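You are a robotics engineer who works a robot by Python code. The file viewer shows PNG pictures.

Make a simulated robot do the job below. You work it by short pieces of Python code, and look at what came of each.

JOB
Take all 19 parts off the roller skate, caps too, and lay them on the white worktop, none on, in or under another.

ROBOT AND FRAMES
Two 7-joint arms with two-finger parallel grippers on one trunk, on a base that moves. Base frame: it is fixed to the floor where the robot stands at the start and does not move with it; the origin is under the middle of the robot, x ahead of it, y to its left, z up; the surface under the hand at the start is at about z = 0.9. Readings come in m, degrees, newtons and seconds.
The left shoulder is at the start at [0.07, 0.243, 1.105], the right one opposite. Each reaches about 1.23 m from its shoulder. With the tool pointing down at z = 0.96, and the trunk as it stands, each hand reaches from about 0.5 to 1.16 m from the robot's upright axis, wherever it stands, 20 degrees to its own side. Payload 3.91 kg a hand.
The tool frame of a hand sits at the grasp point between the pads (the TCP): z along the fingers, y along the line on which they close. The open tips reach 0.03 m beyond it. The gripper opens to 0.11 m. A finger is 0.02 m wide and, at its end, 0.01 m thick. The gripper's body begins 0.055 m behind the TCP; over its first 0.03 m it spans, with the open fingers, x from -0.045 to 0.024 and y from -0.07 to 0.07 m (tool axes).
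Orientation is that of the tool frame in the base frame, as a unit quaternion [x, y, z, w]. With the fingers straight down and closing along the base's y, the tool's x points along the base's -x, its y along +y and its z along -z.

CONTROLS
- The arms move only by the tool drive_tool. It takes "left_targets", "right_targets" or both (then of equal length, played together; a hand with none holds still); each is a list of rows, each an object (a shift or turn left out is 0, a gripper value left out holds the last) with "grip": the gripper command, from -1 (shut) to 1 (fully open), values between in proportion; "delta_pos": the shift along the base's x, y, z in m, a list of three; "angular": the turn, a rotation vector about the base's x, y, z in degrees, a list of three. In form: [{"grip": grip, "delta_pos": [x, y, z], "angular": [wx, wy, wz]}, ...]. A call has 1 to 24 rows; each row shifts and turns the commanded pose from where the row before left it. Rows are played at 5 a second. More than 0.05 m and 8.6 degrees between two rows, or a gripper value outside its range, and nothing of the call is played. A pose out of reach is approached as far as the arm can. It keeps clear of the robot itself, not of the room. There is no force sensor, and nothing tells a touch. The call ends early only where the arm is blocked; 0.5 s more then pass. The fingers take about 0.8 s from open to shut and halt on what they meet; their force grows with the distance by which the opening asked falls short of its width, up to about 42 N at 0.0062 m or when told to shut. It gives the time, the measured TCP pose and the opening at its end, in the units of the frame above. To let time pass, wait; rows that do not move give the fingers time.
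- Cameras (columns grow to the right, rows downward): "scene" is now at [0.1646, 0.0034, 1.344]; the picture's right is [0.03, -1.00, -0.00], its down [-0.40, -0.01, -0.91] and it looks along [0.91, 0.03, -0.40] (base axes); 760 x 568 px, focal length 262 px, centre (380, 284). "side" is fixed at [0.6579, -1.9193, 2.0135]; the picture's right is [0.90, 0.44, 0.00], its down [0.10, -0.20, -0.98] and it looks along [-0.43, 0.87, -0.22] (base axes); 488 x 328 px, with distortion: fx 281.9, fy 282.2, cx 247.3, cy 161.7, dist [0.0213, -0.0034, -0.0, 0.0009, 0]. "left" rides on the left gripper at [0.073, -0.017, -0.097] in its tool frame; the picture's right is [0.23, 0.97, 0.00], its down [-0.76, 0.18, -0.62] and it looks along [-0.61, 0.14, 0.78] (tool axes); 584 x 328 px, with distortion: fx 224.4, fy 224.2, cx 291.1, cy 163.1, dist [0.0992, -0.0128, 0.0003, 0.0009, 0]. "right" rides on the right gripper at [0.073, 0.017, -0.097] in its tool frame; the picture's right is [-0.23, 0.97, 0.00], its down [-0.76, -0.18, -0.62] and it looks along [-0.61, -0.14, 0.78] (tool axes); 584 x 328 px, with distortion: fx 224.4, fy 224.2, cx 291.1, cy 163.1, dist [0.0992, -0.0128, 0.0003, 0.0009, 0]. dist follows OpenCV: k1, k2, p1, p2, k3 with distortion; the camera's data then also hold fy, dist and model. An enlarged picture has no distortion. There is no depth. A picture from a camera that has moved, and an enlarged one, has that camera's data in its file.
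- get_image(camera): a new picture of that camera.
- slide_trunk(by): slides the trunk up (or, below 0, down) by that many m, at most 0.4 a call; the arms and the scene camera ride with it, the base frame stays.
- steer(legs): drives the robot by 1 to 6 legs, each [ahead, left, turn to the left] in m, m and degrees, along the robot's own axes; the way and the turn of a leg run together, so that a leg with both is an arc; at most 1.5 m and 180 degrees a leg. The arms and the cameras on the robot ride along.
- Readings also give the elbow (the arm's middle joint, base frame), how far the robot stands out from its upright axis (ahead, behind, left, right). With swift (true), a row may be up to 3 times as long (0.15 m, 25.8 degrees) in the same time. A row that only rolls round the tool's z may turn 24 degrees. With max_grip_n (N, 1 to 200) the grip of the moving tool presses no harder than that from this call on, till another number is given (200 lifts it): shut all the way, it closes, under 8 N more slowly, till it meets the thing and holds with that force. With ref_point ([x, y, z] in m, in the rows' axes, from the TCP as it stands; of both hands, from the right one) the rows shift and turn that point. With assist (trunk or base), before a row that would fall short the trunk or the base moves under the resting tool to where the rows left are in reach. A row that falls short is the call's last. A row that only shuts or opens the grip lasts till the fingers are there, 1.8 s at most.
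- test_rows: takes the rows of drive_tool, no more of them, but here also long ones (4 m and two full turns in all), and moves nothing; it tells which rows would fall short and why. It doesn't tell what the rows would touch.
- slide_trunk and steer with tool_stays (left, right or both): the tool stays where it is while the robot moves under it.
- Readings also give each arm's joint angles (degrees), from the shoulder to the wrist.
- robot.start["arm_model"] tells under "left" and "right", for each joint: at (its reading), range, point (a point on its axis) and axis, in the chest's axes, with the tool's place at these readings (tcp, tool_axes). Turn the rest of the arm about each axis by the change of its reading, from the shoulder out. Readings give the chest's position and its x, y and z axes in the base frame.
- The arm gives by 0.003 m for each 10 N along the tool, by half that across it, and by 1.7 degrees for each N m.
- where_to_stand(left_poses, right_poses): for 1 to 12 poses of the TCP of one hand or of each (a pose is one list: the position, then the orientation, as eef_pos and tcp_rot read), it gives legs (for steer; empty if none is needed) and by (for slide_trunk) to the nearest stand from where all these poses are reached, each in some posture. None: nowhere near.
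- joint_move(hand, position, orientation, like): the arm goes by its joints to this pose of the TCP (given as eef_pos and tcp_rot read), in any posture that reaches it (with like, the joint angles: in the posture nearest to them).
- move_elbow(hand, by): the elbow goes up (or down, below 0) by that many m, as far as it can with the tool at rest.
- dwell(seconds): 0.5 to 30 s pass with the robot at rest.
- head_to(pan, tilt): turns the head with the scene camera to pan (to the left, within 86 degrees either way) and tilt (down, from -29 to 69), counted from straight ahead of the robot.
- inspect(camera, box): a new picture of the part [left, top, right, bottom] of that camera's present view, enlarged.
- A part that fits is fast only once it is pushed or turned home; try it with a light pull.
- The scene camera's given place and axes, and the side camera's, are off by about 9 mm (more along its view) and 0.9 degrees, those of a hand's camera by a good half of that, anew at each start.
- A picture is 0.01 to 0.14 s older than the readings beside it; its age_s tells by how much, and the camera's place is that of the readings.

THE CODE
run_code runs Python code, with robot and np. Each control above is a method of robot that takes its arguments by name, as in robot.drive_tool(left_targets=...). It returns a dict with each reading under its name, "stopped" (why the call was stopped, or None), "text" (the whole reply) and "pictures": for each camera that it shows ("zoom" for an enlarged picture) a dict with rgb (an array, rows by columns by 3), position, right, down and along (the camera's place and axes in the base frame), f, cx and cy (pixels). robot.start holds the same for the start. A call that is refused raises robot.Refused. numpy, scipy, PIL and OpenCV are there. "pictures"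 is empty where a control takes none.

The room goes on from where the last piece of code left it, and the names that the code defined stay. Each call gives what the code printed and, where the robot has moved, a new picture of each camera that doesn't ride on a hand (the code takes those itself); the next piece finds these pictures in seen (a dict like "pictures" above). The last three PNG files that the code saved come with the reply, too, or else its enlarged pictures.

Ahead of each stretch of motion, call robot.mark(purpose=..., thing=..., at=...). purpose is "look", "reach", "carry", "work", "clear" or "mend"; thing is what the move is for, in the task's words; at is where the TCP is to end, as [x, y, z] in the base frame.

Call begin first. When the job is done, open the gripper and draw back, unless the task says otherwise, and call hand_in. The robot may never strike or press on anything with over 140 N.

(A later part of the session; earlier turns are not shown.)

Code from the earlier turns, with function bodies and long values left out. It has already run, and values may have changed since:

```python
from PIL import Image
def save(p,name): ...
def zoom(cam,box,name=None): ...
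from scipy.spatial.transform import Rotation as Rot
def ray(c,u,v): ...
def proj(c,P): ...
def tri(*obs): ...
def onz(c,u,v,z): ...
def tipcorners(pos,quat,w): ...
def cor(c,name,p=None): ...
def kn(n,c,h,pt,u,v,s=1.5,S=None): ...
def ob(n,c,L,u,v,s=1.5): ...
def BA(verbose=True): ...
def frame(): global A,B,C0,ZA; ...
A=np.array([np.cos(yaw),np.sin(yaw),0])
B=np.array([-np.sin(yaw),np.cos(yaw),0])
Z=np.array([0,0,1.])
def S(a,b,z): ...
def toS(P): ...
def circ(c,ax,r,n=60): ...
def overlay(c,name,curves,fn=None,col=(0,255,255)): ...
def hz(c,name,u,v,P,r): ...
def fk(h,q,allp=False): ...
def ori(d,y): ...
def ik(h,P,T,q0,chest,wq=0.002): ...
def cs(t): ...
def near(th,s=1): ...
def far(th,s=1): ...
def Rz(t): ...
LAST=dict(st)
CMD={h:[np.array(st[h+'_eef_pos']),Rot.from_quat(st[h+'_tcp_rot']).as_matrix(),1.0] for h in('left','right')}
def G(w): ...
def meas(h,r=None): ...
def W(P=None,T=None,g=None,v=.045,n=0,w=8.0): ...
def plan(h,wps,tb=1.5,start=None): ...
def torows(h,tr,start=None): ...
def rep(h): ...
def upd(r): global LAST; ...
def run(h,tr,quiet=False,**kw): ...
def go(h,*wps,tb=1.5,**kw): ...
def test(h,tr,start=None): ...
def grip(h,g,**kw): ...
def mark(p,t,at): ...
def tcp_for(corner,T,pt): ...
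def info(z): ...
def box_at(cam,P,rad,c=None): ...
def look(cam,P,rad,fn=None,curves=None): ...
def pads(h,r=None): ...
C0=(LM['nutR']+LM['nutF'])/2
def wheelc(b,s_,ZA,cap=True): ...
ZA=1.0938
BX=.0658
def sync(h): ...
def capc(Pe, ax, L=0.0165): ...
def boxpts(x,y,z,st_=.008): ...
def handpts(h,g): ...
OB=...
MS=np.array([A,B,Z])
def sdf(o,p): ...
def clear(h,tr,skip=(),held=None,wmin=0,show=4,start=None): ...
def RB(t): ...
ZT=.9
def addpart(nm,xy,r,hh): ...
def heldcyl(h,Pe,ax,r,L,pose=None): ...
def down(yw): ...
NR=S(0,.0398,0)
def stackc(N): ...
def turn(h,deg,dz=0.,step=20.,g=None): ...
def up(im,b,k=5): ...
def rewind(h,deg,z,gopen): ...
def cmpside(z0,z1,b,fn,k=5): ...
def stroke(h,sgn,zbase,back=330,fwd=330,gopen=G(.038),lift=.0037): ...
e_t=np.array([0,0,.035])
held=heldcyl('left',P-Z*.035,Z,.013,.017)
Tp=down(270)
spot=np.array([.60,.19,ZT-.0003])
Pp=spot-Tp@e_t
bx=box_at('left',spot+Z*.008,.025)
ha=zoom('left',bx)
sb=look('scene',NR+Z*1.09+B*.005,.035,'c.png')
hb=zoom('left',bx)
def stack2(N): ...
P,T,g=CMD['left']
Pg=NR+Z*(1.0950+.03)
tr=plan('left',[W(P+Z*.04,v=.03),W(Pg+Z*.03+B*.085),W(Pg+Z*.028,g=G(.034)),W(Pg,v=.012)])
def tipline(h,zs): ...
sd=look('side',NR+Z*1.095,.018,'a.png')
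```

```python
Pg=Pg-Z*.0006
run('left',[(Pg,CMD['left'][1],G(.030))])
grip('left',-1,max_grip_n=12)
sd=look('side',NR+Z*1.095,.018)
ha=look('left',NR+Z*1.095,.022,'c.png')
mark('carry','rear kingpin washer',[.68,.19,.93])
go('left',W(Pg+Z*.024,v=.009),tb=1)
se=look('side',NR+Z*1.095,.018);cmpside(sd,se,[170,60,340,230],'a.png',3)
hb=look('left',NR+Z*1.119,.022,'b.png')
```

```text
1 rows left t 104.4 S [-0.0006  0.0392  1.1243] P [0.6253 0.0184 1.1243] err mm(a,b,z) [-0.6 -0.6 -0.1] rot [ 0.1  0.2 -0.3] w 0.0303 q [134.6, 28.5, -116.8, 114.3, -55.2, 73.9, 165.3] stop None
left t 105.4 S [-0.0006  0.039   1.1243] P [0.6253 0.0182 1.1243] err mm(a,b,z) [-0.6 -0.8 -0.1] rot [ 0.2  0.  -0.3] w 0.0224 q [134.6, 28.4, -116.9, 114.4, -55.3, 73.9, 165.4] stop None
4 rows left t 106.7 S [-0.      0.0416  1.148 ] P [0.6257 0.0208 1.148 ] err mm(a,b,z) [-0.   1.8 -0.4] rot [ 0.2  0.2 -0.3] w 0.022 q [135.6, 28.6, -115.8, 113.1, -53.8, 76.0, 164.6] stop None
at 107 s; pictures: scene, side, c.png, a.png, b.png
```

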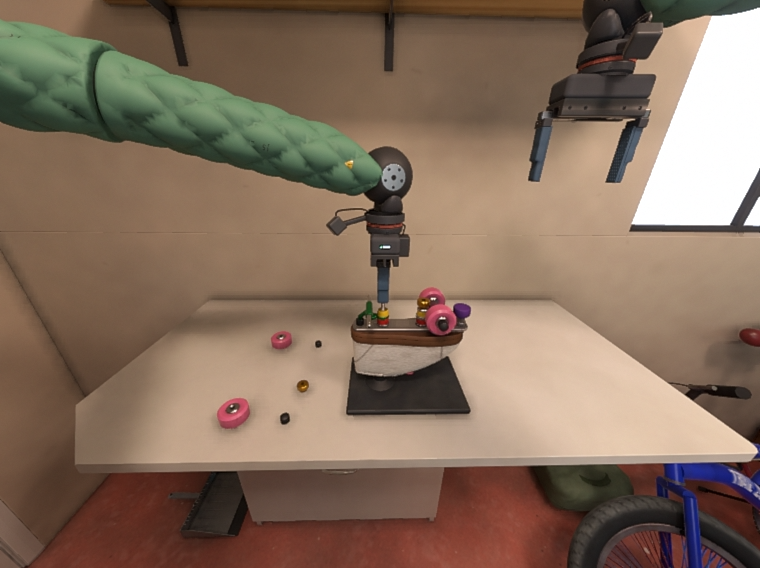

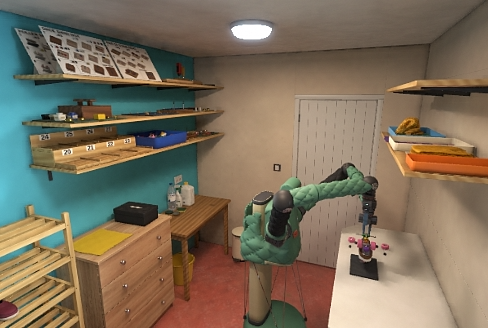

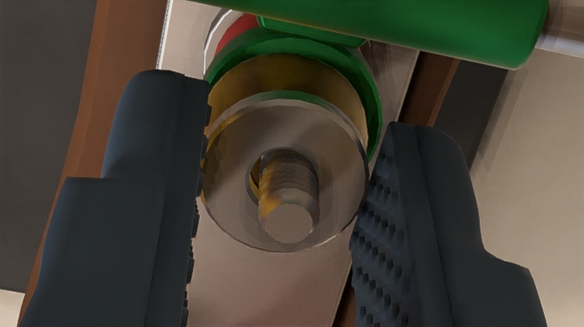

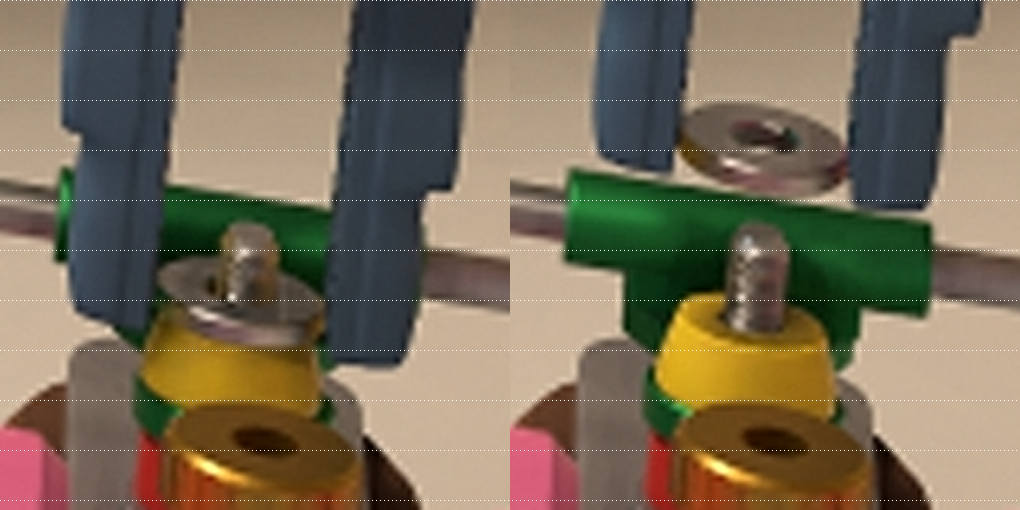

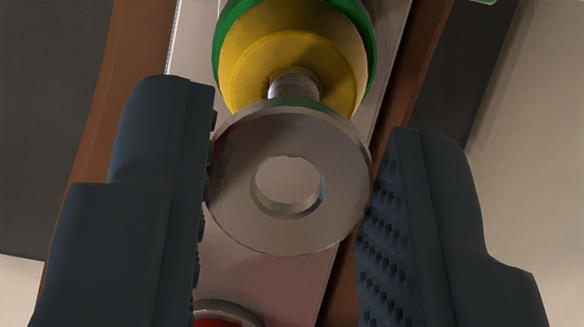

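```python
OB['stackR']=('cyl',(0,.04,1.078),2,.0135,.016)
def carry_down(h,name,key,xy,e,r,hh,sg,Tp=None,lift=0.,gopen=.038,via=.10,dz=.0002,go_=True,held=None,fn='b.png'):
    P,T,_=CMD[h];Tp=T if Tp is None else Tp
    if held is None: held=heldcyl(h,P-Z*e,Z,r,hh)
    spot=np.array([*xy,ZT+dz]);Pp=spot+Z*e
    w=([W(P+Z*lift,v=.012)] if lift else [])+[W(P+Z*(lift+.002)+B*sg*via,Tp),W(Pp+Z*.035),W(Pp,v=.012)]
    tr=plan(h,w);clear(h,tr,held=held,wmin=2*r,show=6)
    t=robot.test_rows(**{h+'_targets':torows(h,tr)[:24]})['text']
    if t!='every row is in reach': print(t);raise RuntimeError('reach')
    if not go_: return tr
    mark('carry',name,Pp);run(h,tr)
    bx=box_at(h,spot+Z*hh/2,max(.025,r*1.5));ha=zoom(h,bx)
    mark('clear',name,Pp+Z*.05);grip(h,G(gopen));hb=zoom(h,bx)
    Image.fromarray(np.vstack([ha['rgb'],hb['rgb']])).save(fn)
    addpart(key,xy,r,hh)
def reach_down(h,name,Pg,sg,Tg=None,gopen=.036,via=.085,above=.03,ztop=None,go_=True):
    P,T,g=CMD[h];Tg=T if Tg is None else Tg
    up_=Pg.copy();up_[2]=ztop if ztop else Pg[2]+above
    tr=plan(h,[W(P+Z*.04,v=.03),W(up_+Z*.002+B*sg*via,Tg),W(up_,g=G(gopen)),W(Pg,v=.012)])
    clear(h,tr,show=6)
    t=robot.test_rows(**{h+'_targets':torows(h,tr)[:24]})['text']
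    if t!='every row is in reach': print(t);raise RuntimeError('reach')
    if not go_: return tr
    mark('reach',name,Pg);run(h,tr)
carry_down('left','rear kingpin washer','washR',(.68,.19),.0305,.0115,.0035,1,gopen=.036)
Pg=NR+Z*(1.0838+.03)
reach_down('left','rear yellow cushion',Pg,1,ztop=1.152)
sd=look('side',NR+Z*1.095,.018);cmpside(se,sd,[170,60,340,230],'a.png',3)
h4=look('left',NR+Z*1.088,.022,'c.png',pads('left')+[circ(NR+Z*z,Z,r) for z,r in((1.0942,.01),(1.082,.013),(1.108,.003))])
```

```text
clear: [(('table', 'held'), np.float64(0.2), 11), (('table', 'fing'), np.float64(0.7), 11), (('pinR', 'held'), np.float64(8.1), 0), (('pinR', 'fing'), np.float64(11.5), 0), (('hangerR', 'held'), np.float64(17.4), 0), (('hangerR', 'fing'), np.float64(17.9), 0)]
12 rows left t 109.5 S [0.0671 0.2073 0.9318] P [0.6808 0.1909 0.9318] err mm(a,b,z) [0.9 0.8 1.1] rot [-0.   0.2 -0.3] w 0.022 q [124.1, 42.4, -129.7, 117.5, -74.0, 66.0, 157.0] stop None
left t 110.0 S [0.0663 0.2067 0.9322] P [0.6801 0.1903 0.9322] err mm(a,b,z) [0.1 0.3 1.5] rot [-0.   0.2 -0.2] w 0.0363 q [124.0, 42.4, -129.7, 117.5, -74.0, 66.0, 156.9] stop None
clear: [(('stackR', 'fing'), np.float64(4.5), 11), (('table', 'fing'), np.float64(5.7), 0), (('t_washR', 'fing'), np.float64(6.9), 0), (('hangerR', 'fing'), np.float64(9.0), 12), (('axleR', 'fing'), np.float64(13.0), 12), (('pinR', 'fing'), np.float64(14.0), 9)]
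13 rows left t 113.1 S [-0.0003  0.0404  1.1149] P [0.6255 0.0196 1.1149] err mm(a,b,z) [-0.3  0.6  1.1] rot [ 0.1  0.1 -0.2] w 0.0363 q [133.7, 28.7, -117.0, 114.9, -56.2, 73.3, 165.8] stop None
at 113 s; pictures: scene, side, b.png, a.png, c.png
```

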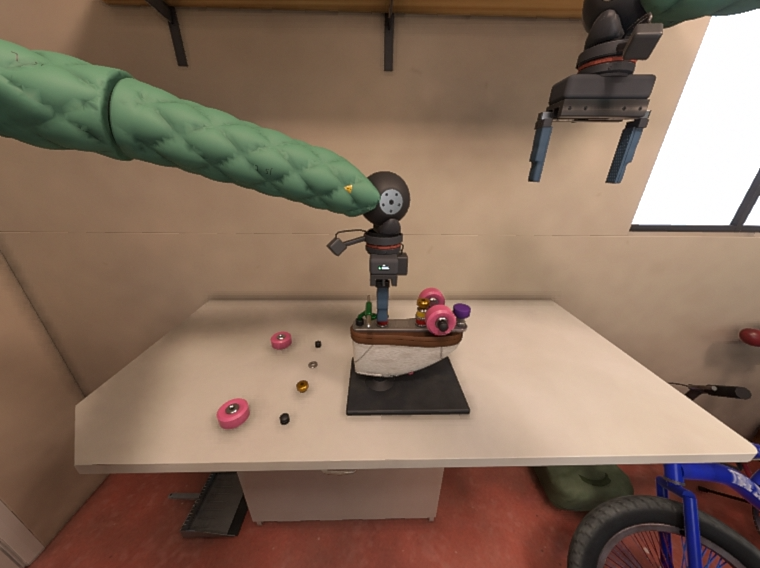

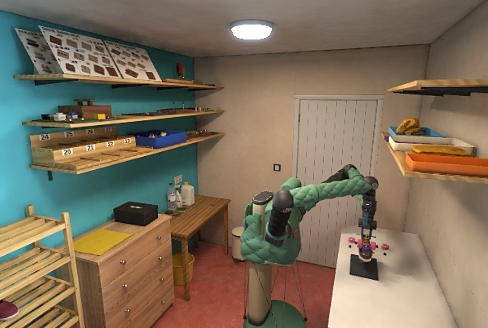

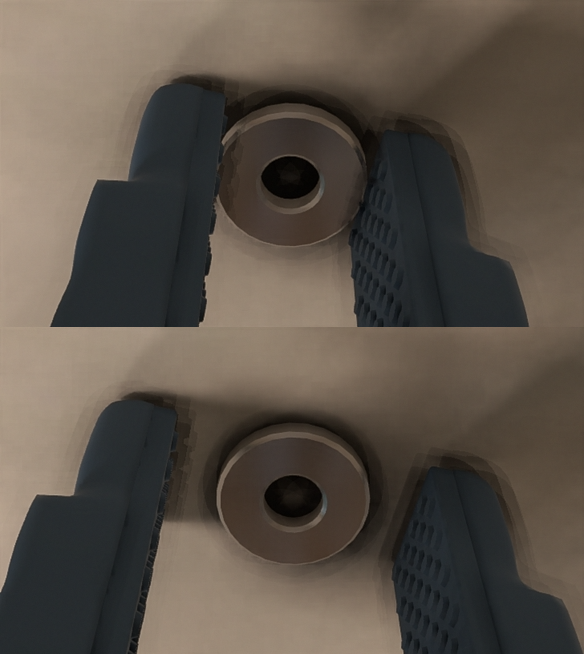

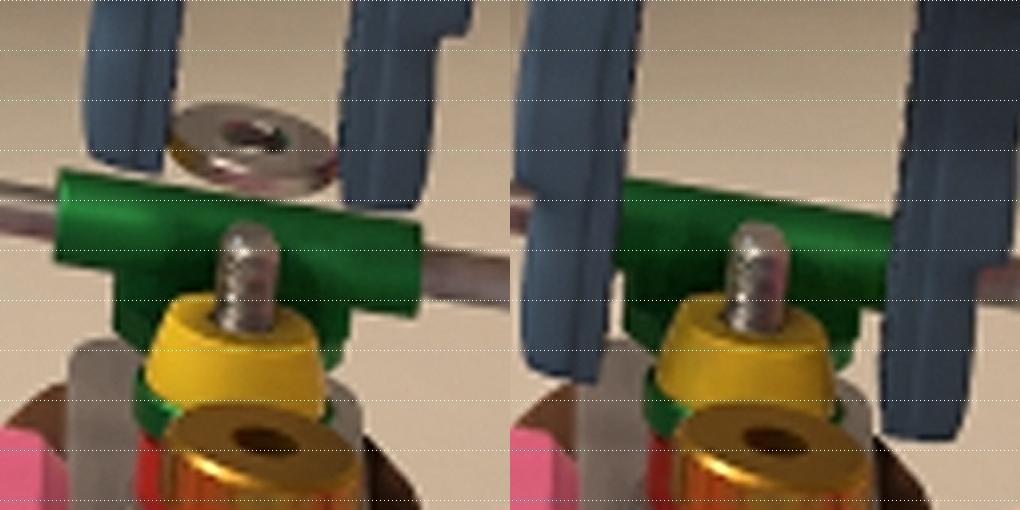

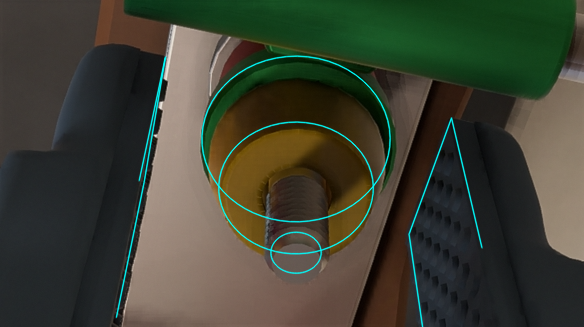

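```python
grip('left',-1,max_grip_n=18)
mark('carry','rear yellow cushion',[.60,.26,.933])
go('left',W(Pg+Z*.006,v=.005),W(Pg+Z*.035,v=.012),tb=1)
se=look('side',NR+Z*1.095,.018);cmpside(sd,se,[170,60,340,230],'a.png',3)
hb=look('left',NR+Z*1.119,.022,'b.png')
sb=look('scene',NR+Z*1.09+B*.012,.04,'c.png')
```

```text
left t 114.4 S [0.0001 0.0399 1.1145] P [0.626  0.0191 1.1145] err mm(a,b,z) [0.1 0.1 0.7] rot [ 0.2  0.  -0.3] w 0.0219 q [133.7, 28.5, -117.0, 114.8, -56.3, 73.4, 165.8] stop None
5 rows left t 115.9 S [0.0006 0.0394 1.1492] P [0.6265 0.0187 1.1492] err mm(a,b,z) [ 0.6 -0.4  0.4] rot [ 0.2  0.  -0.3] w 0.0219 q [135.3, 28.8, -115.4, 113.1, -54.0, 76.3, 164.7] stop None
at 116 s; pictures: scene, side, a.png, b.png, c.png
```

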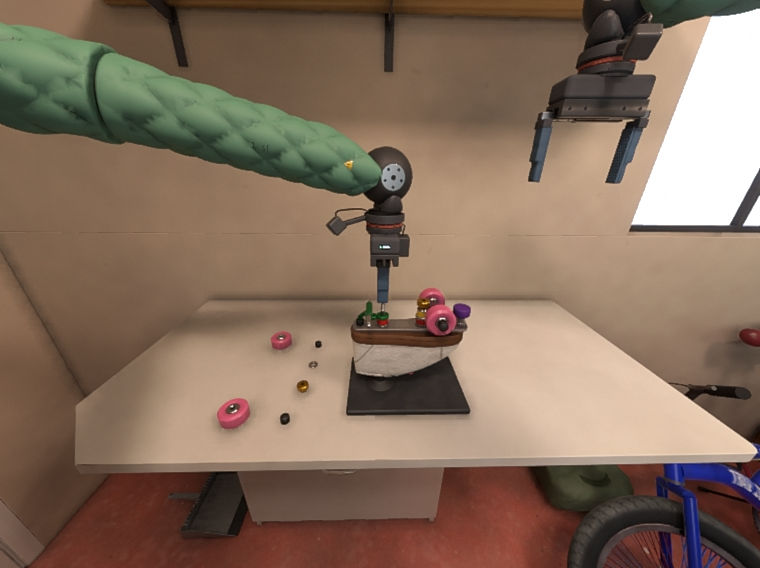

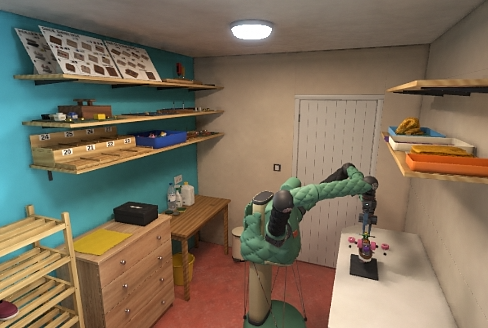

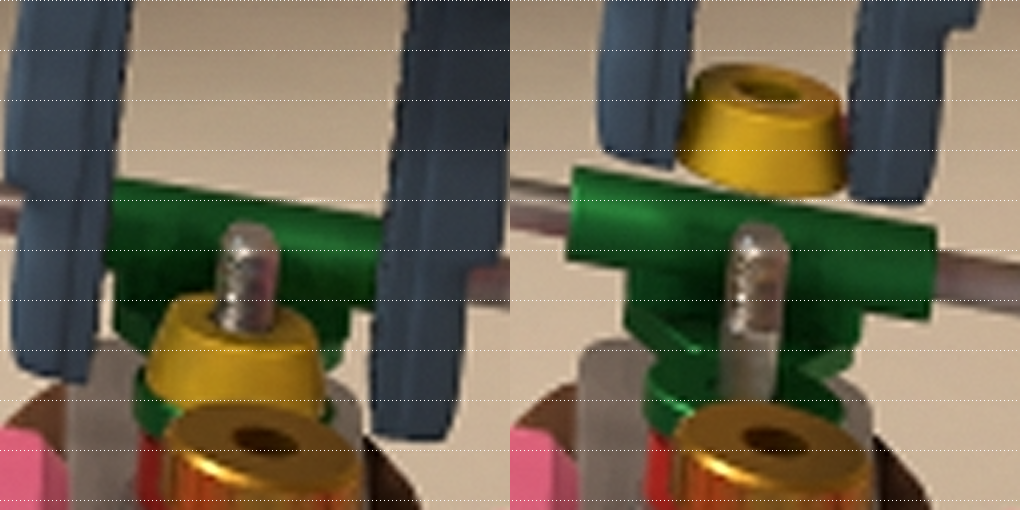

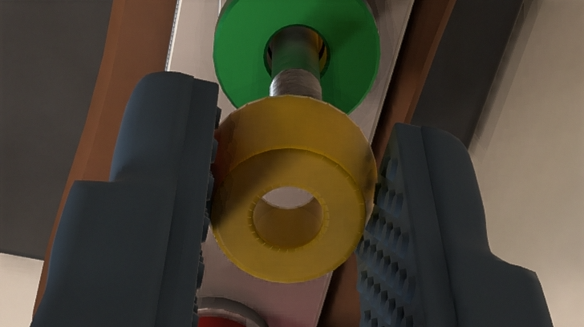

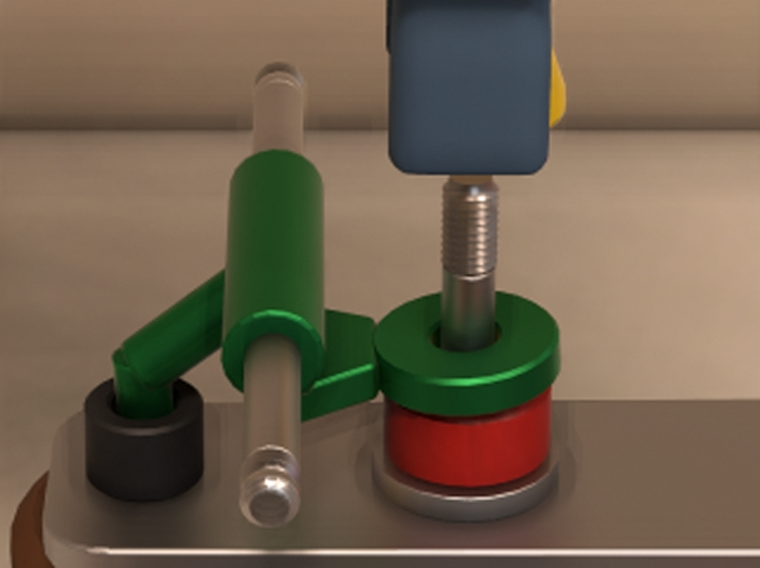

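```python
OB['stackR']=('cyl',(0,.04,1.072),2,.0135,.010)
carry_down('left','rear yellow cushion','yelR',(.60,.26),.0313,.012,.012,1,gopen=.036,dz=-.0004)
Pg=S(.0165,BX+.0005,1.0888+.03)
P,T,g=CMD['left'];Tg=down(180);Ppre=Pg+Z*.026
tr=plan('left',[W(P+Z*.04,v=.03),W(Ppre+Z*.008+B*.07,down(192),G(.027)),W(Ppre+Z*.008,Tg),W(Ppre,v=.012)])
clear('left',tr+plan('left',[W(Pg)],start=tr[-1]),show=6);test('left',tr)
mark('reach','rear hanger',Pg);run('left',tr)
def hangc(sg):
    return [circ(S(a,sg*BX,ZA),A,r) for a,r in[(-.025,.007),(.025,.007),(-.06,.003),(.06,.003)]]+[circ(S(0,sg*.0398,z),Z,r) for z,r in((1.082,.013),(1.108,.003))]
h4=look('left',S(0,BX-.005,1.085),.04,'a.png',hangc(1));save(h4,'c.png')
```

```text
clear: [(('table', 'held'), np.float64(-0.4), 11), (('table', 'fing'), np.float64(0.9), 11), (('pinR', 'held'), np.float64(7.7), 0), (('pinR', 'fing'), np.float64(12.2), 0), (('hangerR', 'held'), np.float64(17.0), 0), (('hangerR', 'fing'), np.float64(18.3), 0)]
12 rows left t 119.4 S [-0.0095  0.2835  0.9312] P [0.599  0.2614 0.9312] err mm(a,b,z) [-0.9  1.5  0.3] rot [ 0.1  0.1 -0.2] w 0.0219 q [123.1, 56.7, -126.2, 128.2, -80.9, 73.5, 158.4] stop None
left t 119.9 S [-0.0093  0.2832  0.9313] P [0.5992 0.2611 0.9313] err mm(a,b,z) [-0.7  1.2  0.4] rot [ 0.1  0.1 -0.2] w 0.0367 q [123.1, 56.6, -126.1, 128.1, -80.8, 73.5, 158.4] stop None
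clear: [(('pinR', 'fing'), np.float64(3.1), 16), (('t_yelR', 'fing'), np.float64(6.0), 0), (('hangerR', 'fing'), np.float64(6.0), 17), (('table', 'fing'), np.float64(6.0), 0), (('stackR', 'fing'), np.float64(6.8), 17), (('axleR', 'fing'), np.float64(10.0), 17)]
15 every row is in reach
15 rows left t 123.4 S [0.0184 0.0666 1.1455] P [0.6423 0.0471 1.1455] err mm(a,b,z) [1.9 0.3 0.7] rot [ 0.2  0.1 -0.2] w 0.0274 q [123.1, 34.6, -102.2, 112.7, -62.7, 86.7, 78.3] stop None
at 123 s; pictures: scene, side, b.png, a.png, c.png
```

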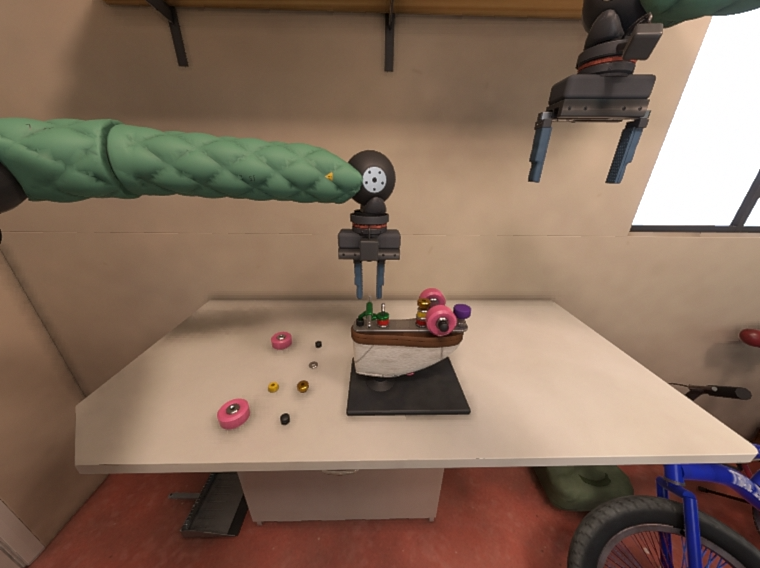

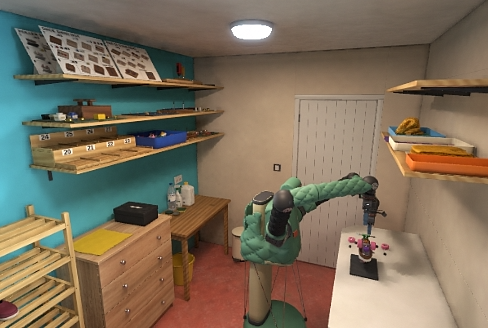

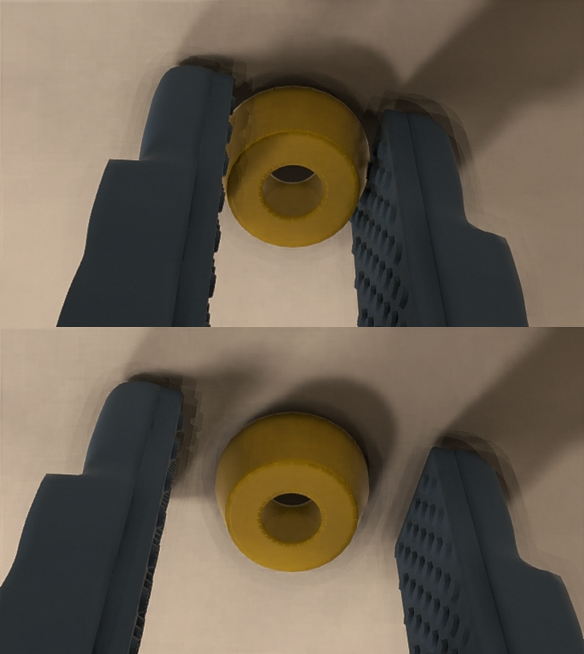

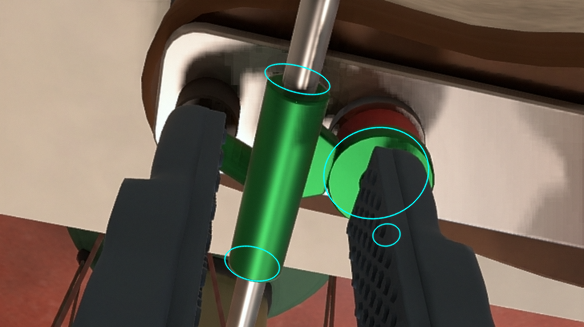

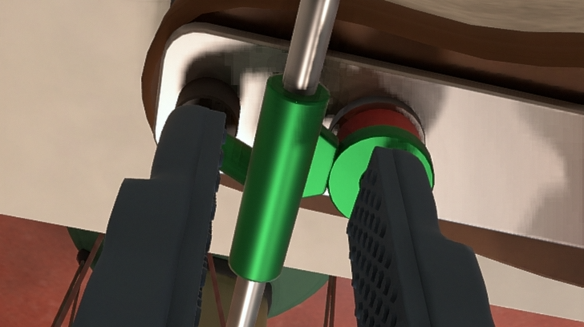

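```python
Pg=S(.018,BX+.0007,1.0888+.03)
go('left',W(Pg,g=G(.023),v=.012),tb=1)
grip('left',-1,max_grip_n=200)
sa=look('scene',NR+Z*1.09+B*.02,.045)
assert .011<LAST['left_gripper_width']<.016
mark('carry','rear hanger',[.64,.35,.95])
go('left',W(Pg+Z*.005,v=.003),tb=.5)
sb=look('scene',NR+Z*1.09+B*.02,.045)
Image.fromarray(np.hstack([sa['rgb'][:,130:630],sb['rgb'][:,130:630]])).save('a.png')
```

```text
4 rows left t 125.3 S [0.0185 0.0663 1.1193] P [0.6424 0.0468 1.1193] err mm(a,b,z) [ 0.5 -0.2  0.5] rot [-0.1  0.3 -0.3] w 0.023 q [122.2, 34.8, -103.8, 113.8, -64.0, 84.6, 78.4] stop None
left t 126.1 S [0.0187 0.066  1.119 ] P [0.6426 0.0465 1.119 ] err mm(a,b,z) [ 0.7 -0.5  0.2] rot [-0.1  0.3 -0.2] w 0.0128 q [122.2, 34.8, -103.8, 113.8, -64.0, 84.6, 78.4] stop None
3 rows left t 127.0 S [0.0189 0.0682 1.1238] P [0.6427 0.0487 1.1238] err mm(a,b,z) [0.9 1.7 0. ] rot [-0.1  0.3 -0.2] w 0.0128 q [122.4, 34.8, -103.5, 113.6, -63.6, 85.0, 78.3] stop None
at 127 s; pictures: scene, side, a.png
```

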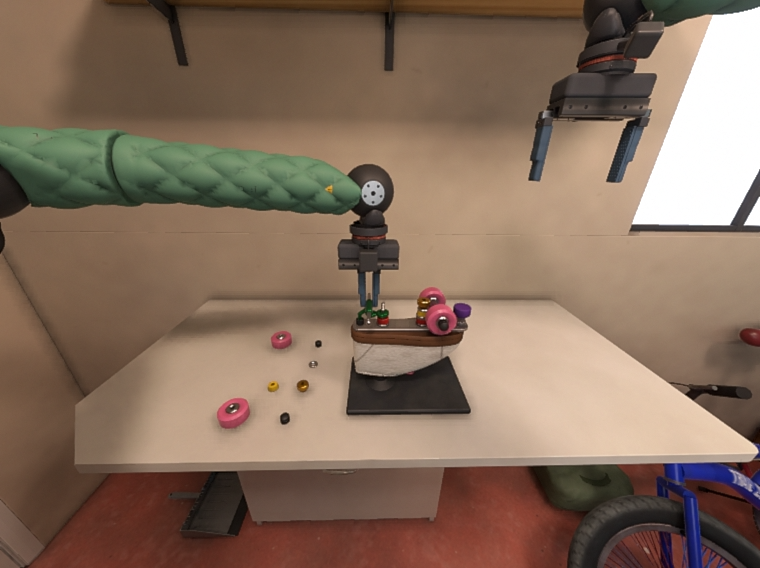

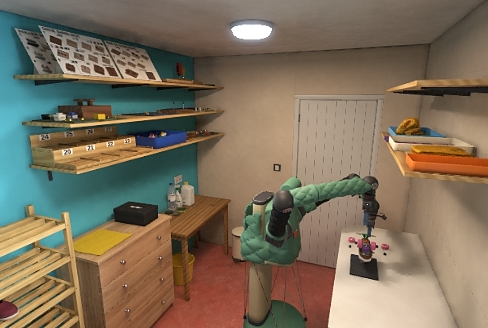

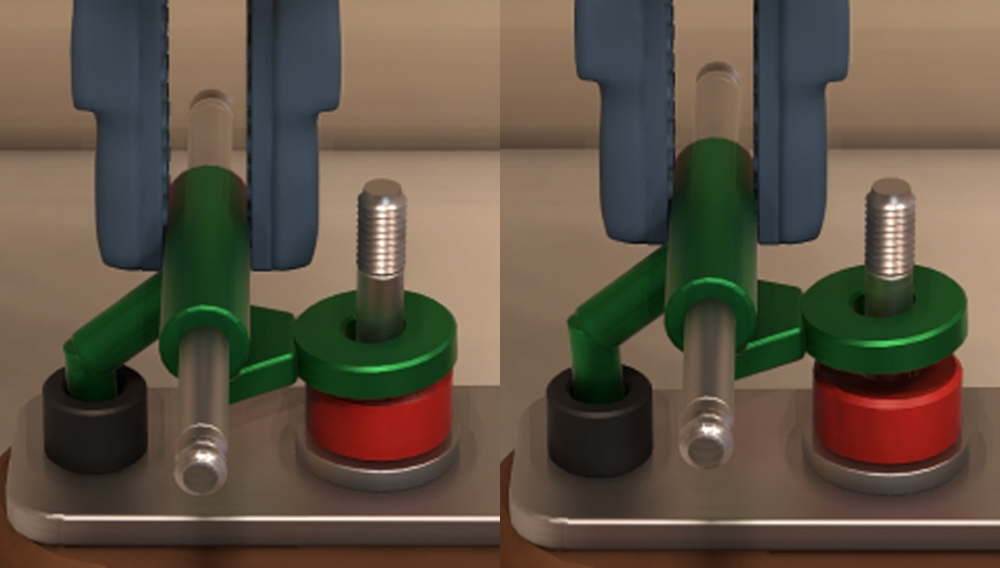

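```python
go('left',W(Pg+Z*.040,v=.012),tb=1)
sb=look('scene',NR+Z*1.11+B*.02,.045,'a.png')
sd=look('side',S(0,BX,1.12),.03,'b.png')
def ona(c,u,v,a):
    o,d=ray(c,u,v);t=(a-(o-C0)@A)/(d@A);return toS(o+t*d)
```

```text
4 rows left t 128.2 S [0.0196 0.0665 1.1584] P [0.6435 0.0471 1.1584] err mm(a,b,z) [ 1.6  0.  -0.4] rot [-0.   0.3 -0.3] w 0.0128 q [123.9, 34.6, -101.8, 111.7, -61.5, 87.5, 77.4] stop None
at 128 s; pictures: scene, side, a.png, b.png
```

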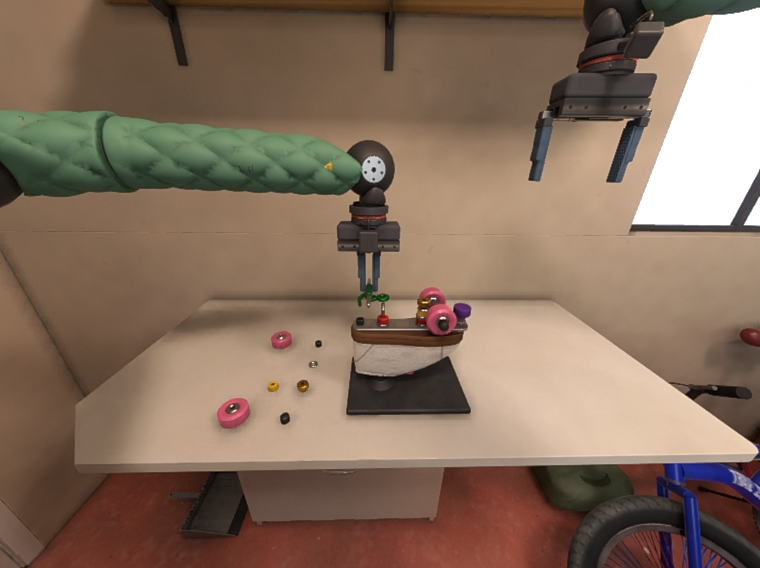

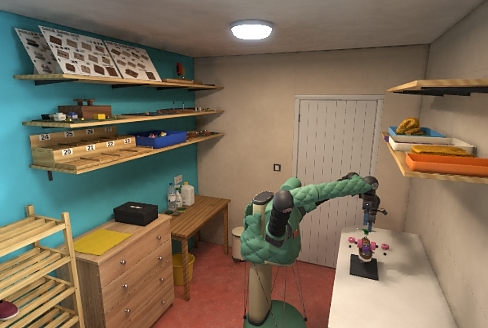

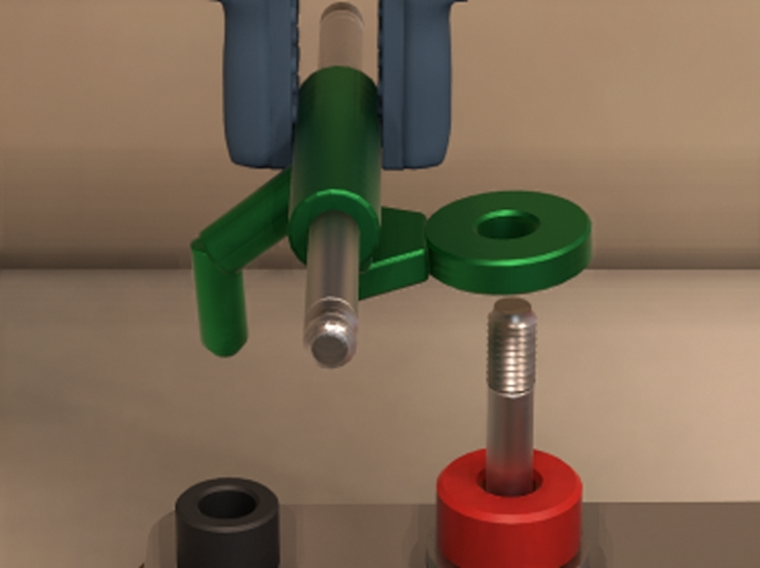

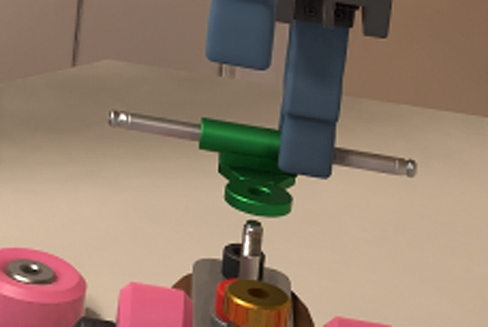

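```python
c=cor(sb,'scene')
ax_=ona(c,335,229,-.025)
for nm,u,v,a in[('piv',223,338,0),('knee',217,252,0),('ring',508,224,0),('axend',330,345,-.06),('tube',335,229,-.025),('pin',512,305,0),('webbot',360,298,-.016),('web2',427,280,-.008)]:
    p=ona(c,u,v,a);print(nm,p,(p-ax_)*1000)
cs_=cor(sd,'side');print('axle ends side',[toS(onz(cs_,u,v,ZA+.04)) for u,v in((109,118),(417,168))])
```

```text
piv [0.     0.0859 1.1019] [ 25.      18.4569 -31.841 ]
knee [0.     0.0866 1.1173] [ 25.      19.1169 -16.4454]
ring [0.     0.0406 1.1222] [ 25.     -26.8639 -11.4854]
axend [-0.06    0.0677  1.133 ] [-35.       0.1601  -0.6896]
tube [-0.025   0.0675  1.1337] [0. 0. 0.]
pin [-0.      0.0397  1.1078] [ 25.     -27.7426 -25.8974]
webbot [-0.016   0.0639  1.1174] [  9.      -3.6251 -16.2849]
web2 [-0.008   0.0535  1.1164] [ 17.     -14.0228 -17.2958]
axle ends side [array([-0.0607,  0.068 ,  1.1338]), array([0.0629, 0.065 , 1.1338])]
at 128 s; pictures: none, as the robot has not moved
```

```python
from scipy.spatial import ConvexHull
def sph(c,r):
    u=np.random.RandomState(0).randn(600,3);return np.array(c)+r*u/np.linalg.norm(u,axis=1)[:,None]
def hangerpts(sg):
    p=np.vstack([sph((0,.0185,-.0315),.0036),circ(np.array([0,-.0268,-.0168]),[0,0,1],.0132,90),circ(np.array([0,-.0268,-.0115]),[0,0,1],.0132,30)]+[circ(np.array([a,0,0]),[1,0,0],r,40) for a,r in((-.060,.0037),(.060,.0037),(-.025,.007),(.025,.007))]+[np.array([[s_*.016,b_,-.0168] for s_ in(1,-1) for b_ in(-.004,.003)])])
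    return p*[1,sg,1]
def restnormal(sg,side):
    p=hangerpts(sg);H=ConvexHull(p);com=np.array([0,-.003*sg,-.005])
    ar=np.array([np.linalg.norm(np.cross(p[s_[1]]-p[s_[0]],p[s_[2]]-p[s_[0]])) for s_ in H.simplices])
    ok=(H.equations[:,2]<-.7)&(H.equations[:,0]*side>0);i=np.argmax(ar*ok);n=H.equations[i,:3]
    tri_=p[H.simplices[i]];q=com-n*(n@com+H.equations[i,3]);bc=np.linalg.lstsq(np.vstack([tri_.T,np.ones(3)]),np.r_[q,1],rcond=None)[0]
    print(n,tri_*1000,'bary',bc);return n
def align(u,v):
    ax=np.cross(u,v);return Rot.from_rotvec(ax/np.linalg.norm(ax)*np.arccos(u@v)).as_matrix()
n=MS.T@restnormal(1,-1)
P,T,_=CMD['left'];ctr=S(.0005,BX+.0007,ZA+.040);held=(ctr+hangerpts(1)@MS-P)@T
Tp=align(n,-Z)@T;print('tilt',np.degrees(np.arccos(-Tp[2,2])))
cl=T.T@(ctr-P);Pp=np.array([.64,.36,0])-Tp@cl;Pp[2]=ZT-.0005-(held@Tp.T)[:,2].min()
for k in('hangerR','axleR'): OB.pop(k)
OB['cupR']=('cyl',(0,.085,1.066),2,.008,.006);OB['stackR']=('cyl',(0,.04,1.068),2,.0135,.008);OB['pinR']=('cyl',(0,.04,1.084),2,.004,.024)
tr=plan('left',[W(P+B*.11+Z*.004),W(Pp+Z*.035,Tp),W(Pp,v=.012)])
clear('left',tr,held=held[::4],wmin=.014,show=7);test('left',tr)
```

```text
[-0.3976 -0.2331 -0.8875] [[-60.      -0.7007  -3.633 ]
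 [-11.4647 -33.3421 -16.8   ]
 [ -1.3387  17.6673 -34.7364]] bary [0.0422 0.491  0.4668]
tilt 27.443316973787667
clear: [(('table', 'held'), np.float64(-0.5), 12), (('pinR', 'held'), np.float64(9.5), 0), (('table', 'fing'), np.float64(21.3), 12), (('pinR', 'fing'), np.float64(25.8), 0), (('cupR', 'held'), np.float64(27.0), 0), (('plate', 'held'), np.float64(38.5), 0), (('stackR', 'held'), np.float64(41.3), 0)]
13 every row is in reach
at 128 s; pictures: scene, side
```

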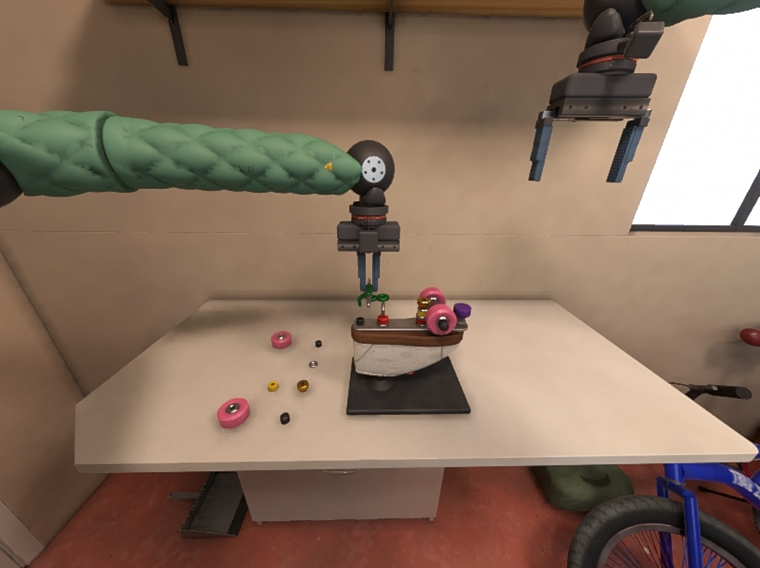

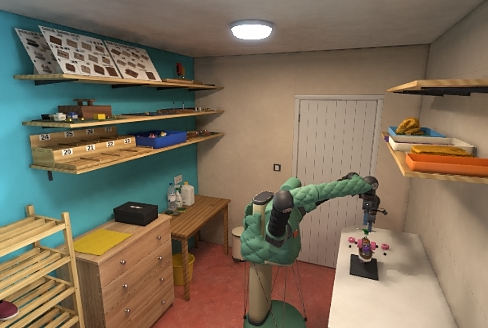

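```python
mark('carry','rear hanger',Pp);run('left',tr)
spot=np.array([.64,.36,.92])
bx=box_at('left',spot,.05);ha=zoom('left',bx)
sa=look('scene',spot,.06)
mark('clear','rear hanger',Pp+Z*.05);grip('left',G(.032));hb=zoom('left',bx)
Image.fromarray(np.vstack([ha['rgb'],hb['rgb']])).save('b.png')
sb=look('scene',spot,.06,'c.png');save(sa,'a.png')
```

```text
13 rows left t 131.0 S [0.0443 0.3749 0.9568] P [0.6461 0.3564 0.9568] err mm(a,b,z) [-0.3  2.7  0.9] rot [-0.1  0.2 -0.3] w 0.0128 q [118.6, 65.9, -119.2, 130.9, -110.9, 84.3, 69.2] stop None
left t 132.3 S [0.0456 0.3726 0.9553] P [0.6476 0.3542 0.9553] err mm(a,b,z) [ 1.1  0.4 -0.6] rot [ 0.   0.3 -0.2] w 0.032 q [118.4, 65.6, -119.1, 130.9, -110.8, 84.2, 69.4] stop None
at 132 s; pictures: scene, side, b.png, c.png, a.png
```

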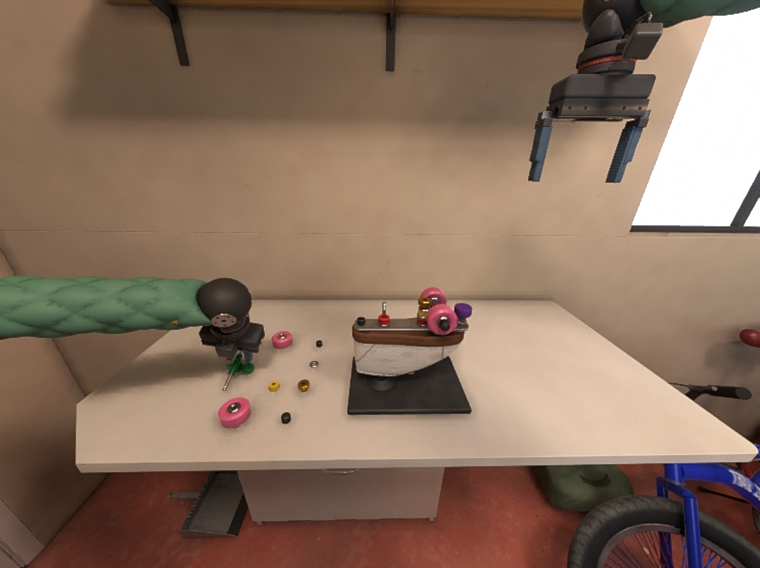

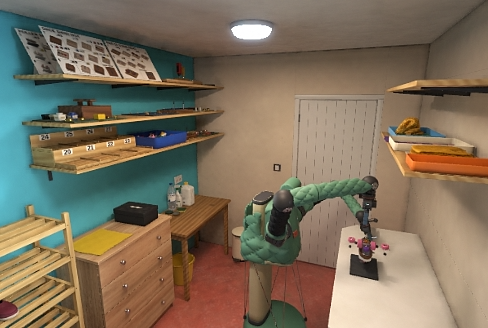

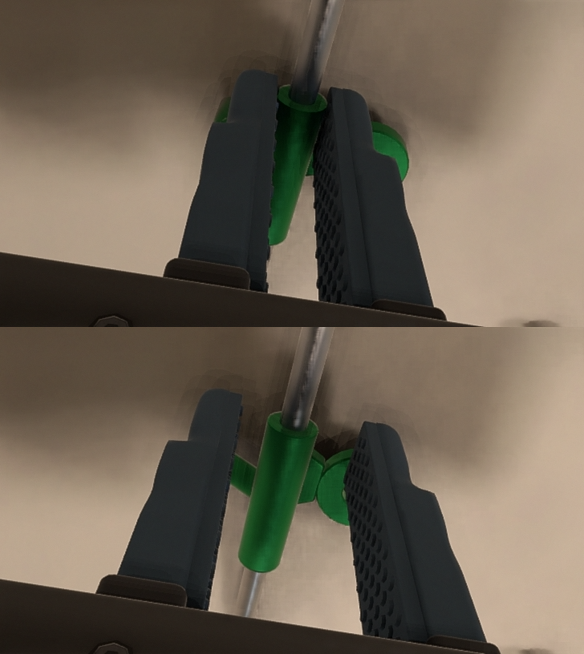

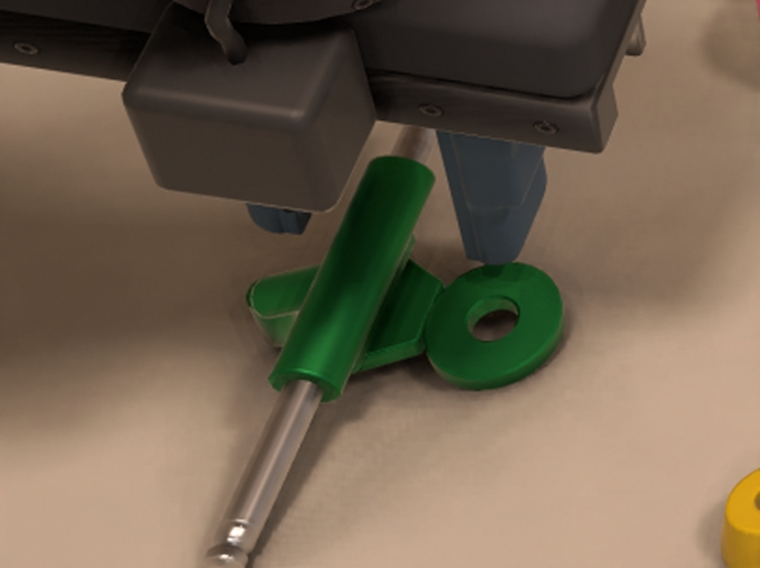

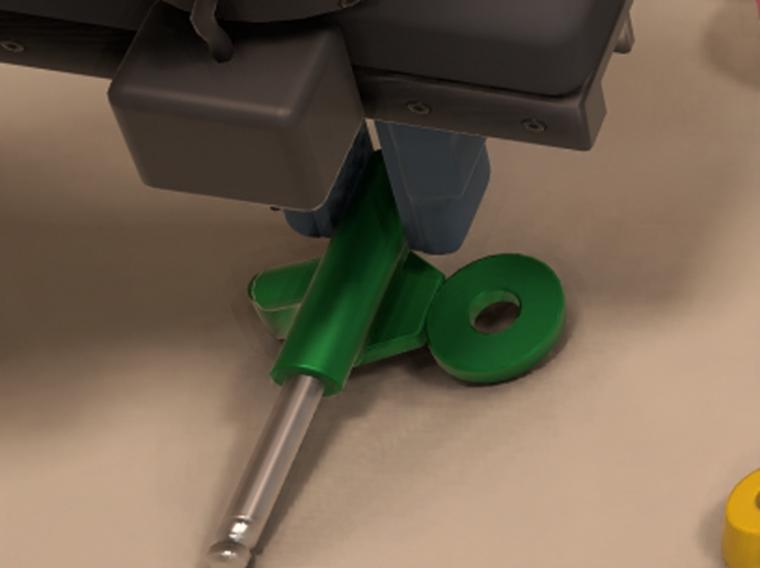

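```python
p=toS([.64,.355,.925]);OB['t_hangR']=('box',p-[.06,.042,.025],p+[.06,.03,.03])
P,T,g=CMD['left'];Pg=NR+Z*(1.0662+.03);up_=NR+Z*1.150
tr=plan('left',[W(P-T[:,2]*.035+Z*.015,v=.025),W(up_+B*.10,down(180)),W(up_,g=G(.036)),W(Pg,v=.014)])
clear('left',tr,skip=('t_hangR',),show=6);test('left',tr)
mark('reach','rear red cushion',Pg);run('left',tr)
sa=look('scene',NR+Z*1.08,.035,'a.png')
h4=look('left',NR+Z*1.075,.025,'c.png',pads('left')+[circ(NR+Z*z,Z,r) for z,r in((1.0768,.011),(1.0637,.013),(1.108,.003))])
```

```text
clear: [(('stackR', 'fing'), np.float64(4.3), 14), (('plate', 'fing'), np.float64(5.7), 15), (('pinR', 'fing'), np.float64(9.0), 11), (('cupR', 'fing'), np.float64(9.2), 14), (('boot', 'fing'), np.float64(14.2), 15), (('table', 'fing'), np.float64(23.2), 0)]
16 every row is in reach
16 rows left t 136.5 S [0.0009 0.0414 1.0976] P [0.6266 0.0207 1.0976] err mm(a,b,z) [0.9 1.6 1.4] rot [ 0.1  0.2 -0.2] w 0.0359 q [120.4, 32.5, -103.1, 115.6, -65.6, 83.0, 82.5] stop None
at 137 s; pictures: scene, side, a.png, c.png
```

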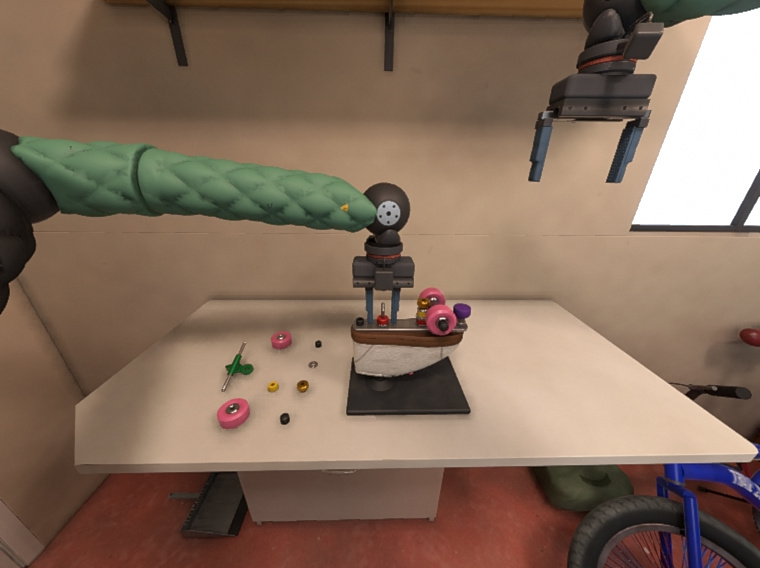

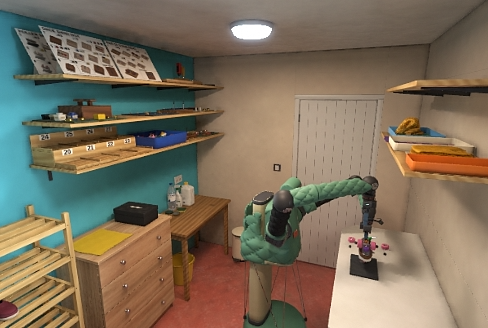

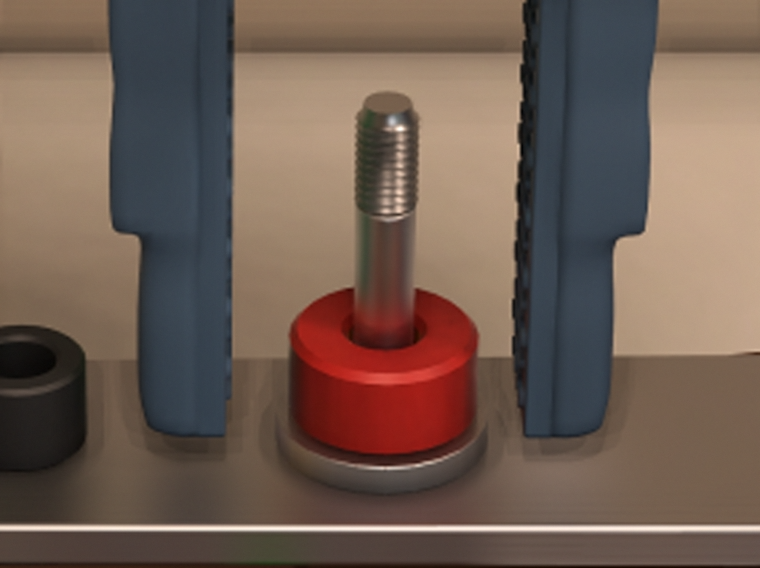

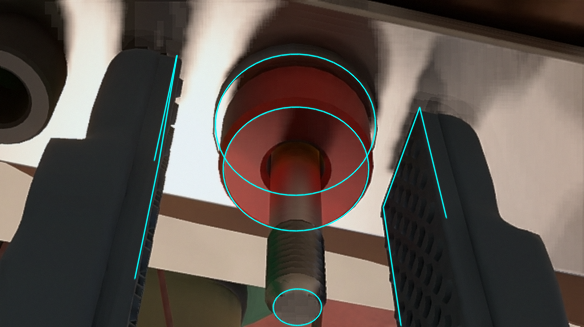

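```python
CMD['left'][0]=CMD['left'][0]+B*.0008
run('left',[(Pg,CMD['left'][1],G(.032))])
grip('left',-1,max_grip_n=18)
assert .019<LAST['left_gripper_width']<.025
mark('carry','rear red cushion',[.68,.26,.932])
go('left',W(Pg+Z*.006,v=.005),W(Pg+Z*.052,v=.014),tb=1)
sa=look('scene',NR+Z*1.095,.045,'a.png')
```

```text
1 rows left t 137.1 S [0.0004 0.0399 1.096 ] P [0.6263 0.0192 1.096 ] err mm(a,b,z) [ 0.4  0.1 -0.2] rot [ 0.2  0.2 -0.2] w 0.0316 q [120.3, 32.4, -103.1, 115.5, -65.6, 83.0, 82.5] stop None
left t 138.1 S [0.0006 0.0398 1.0965] P [0.6265 0.0191 1.0965] err mm(a,b,z) [0.6 0.  0.3] rot [-0.1  0.1 -0.3] w 0.0233 q [120.3, 32.4, -103.0, 115.5, -65.7, 82.9, 82.6] stop None
6 rows left t 139.7 S [-0.0003  0.0392  1.1487] P [0.6256 0.0184 1.1487] err mm(a,b,z) [-0.3 -0.6  0.5] rot [ 0.1  0.  -0.2] w 0.0232 q [123.1, 32.2, -101.0, 113.1, -62.1, 86.2, 81.1] stop None
at 140 s; pictures: scene, side, a.png
```

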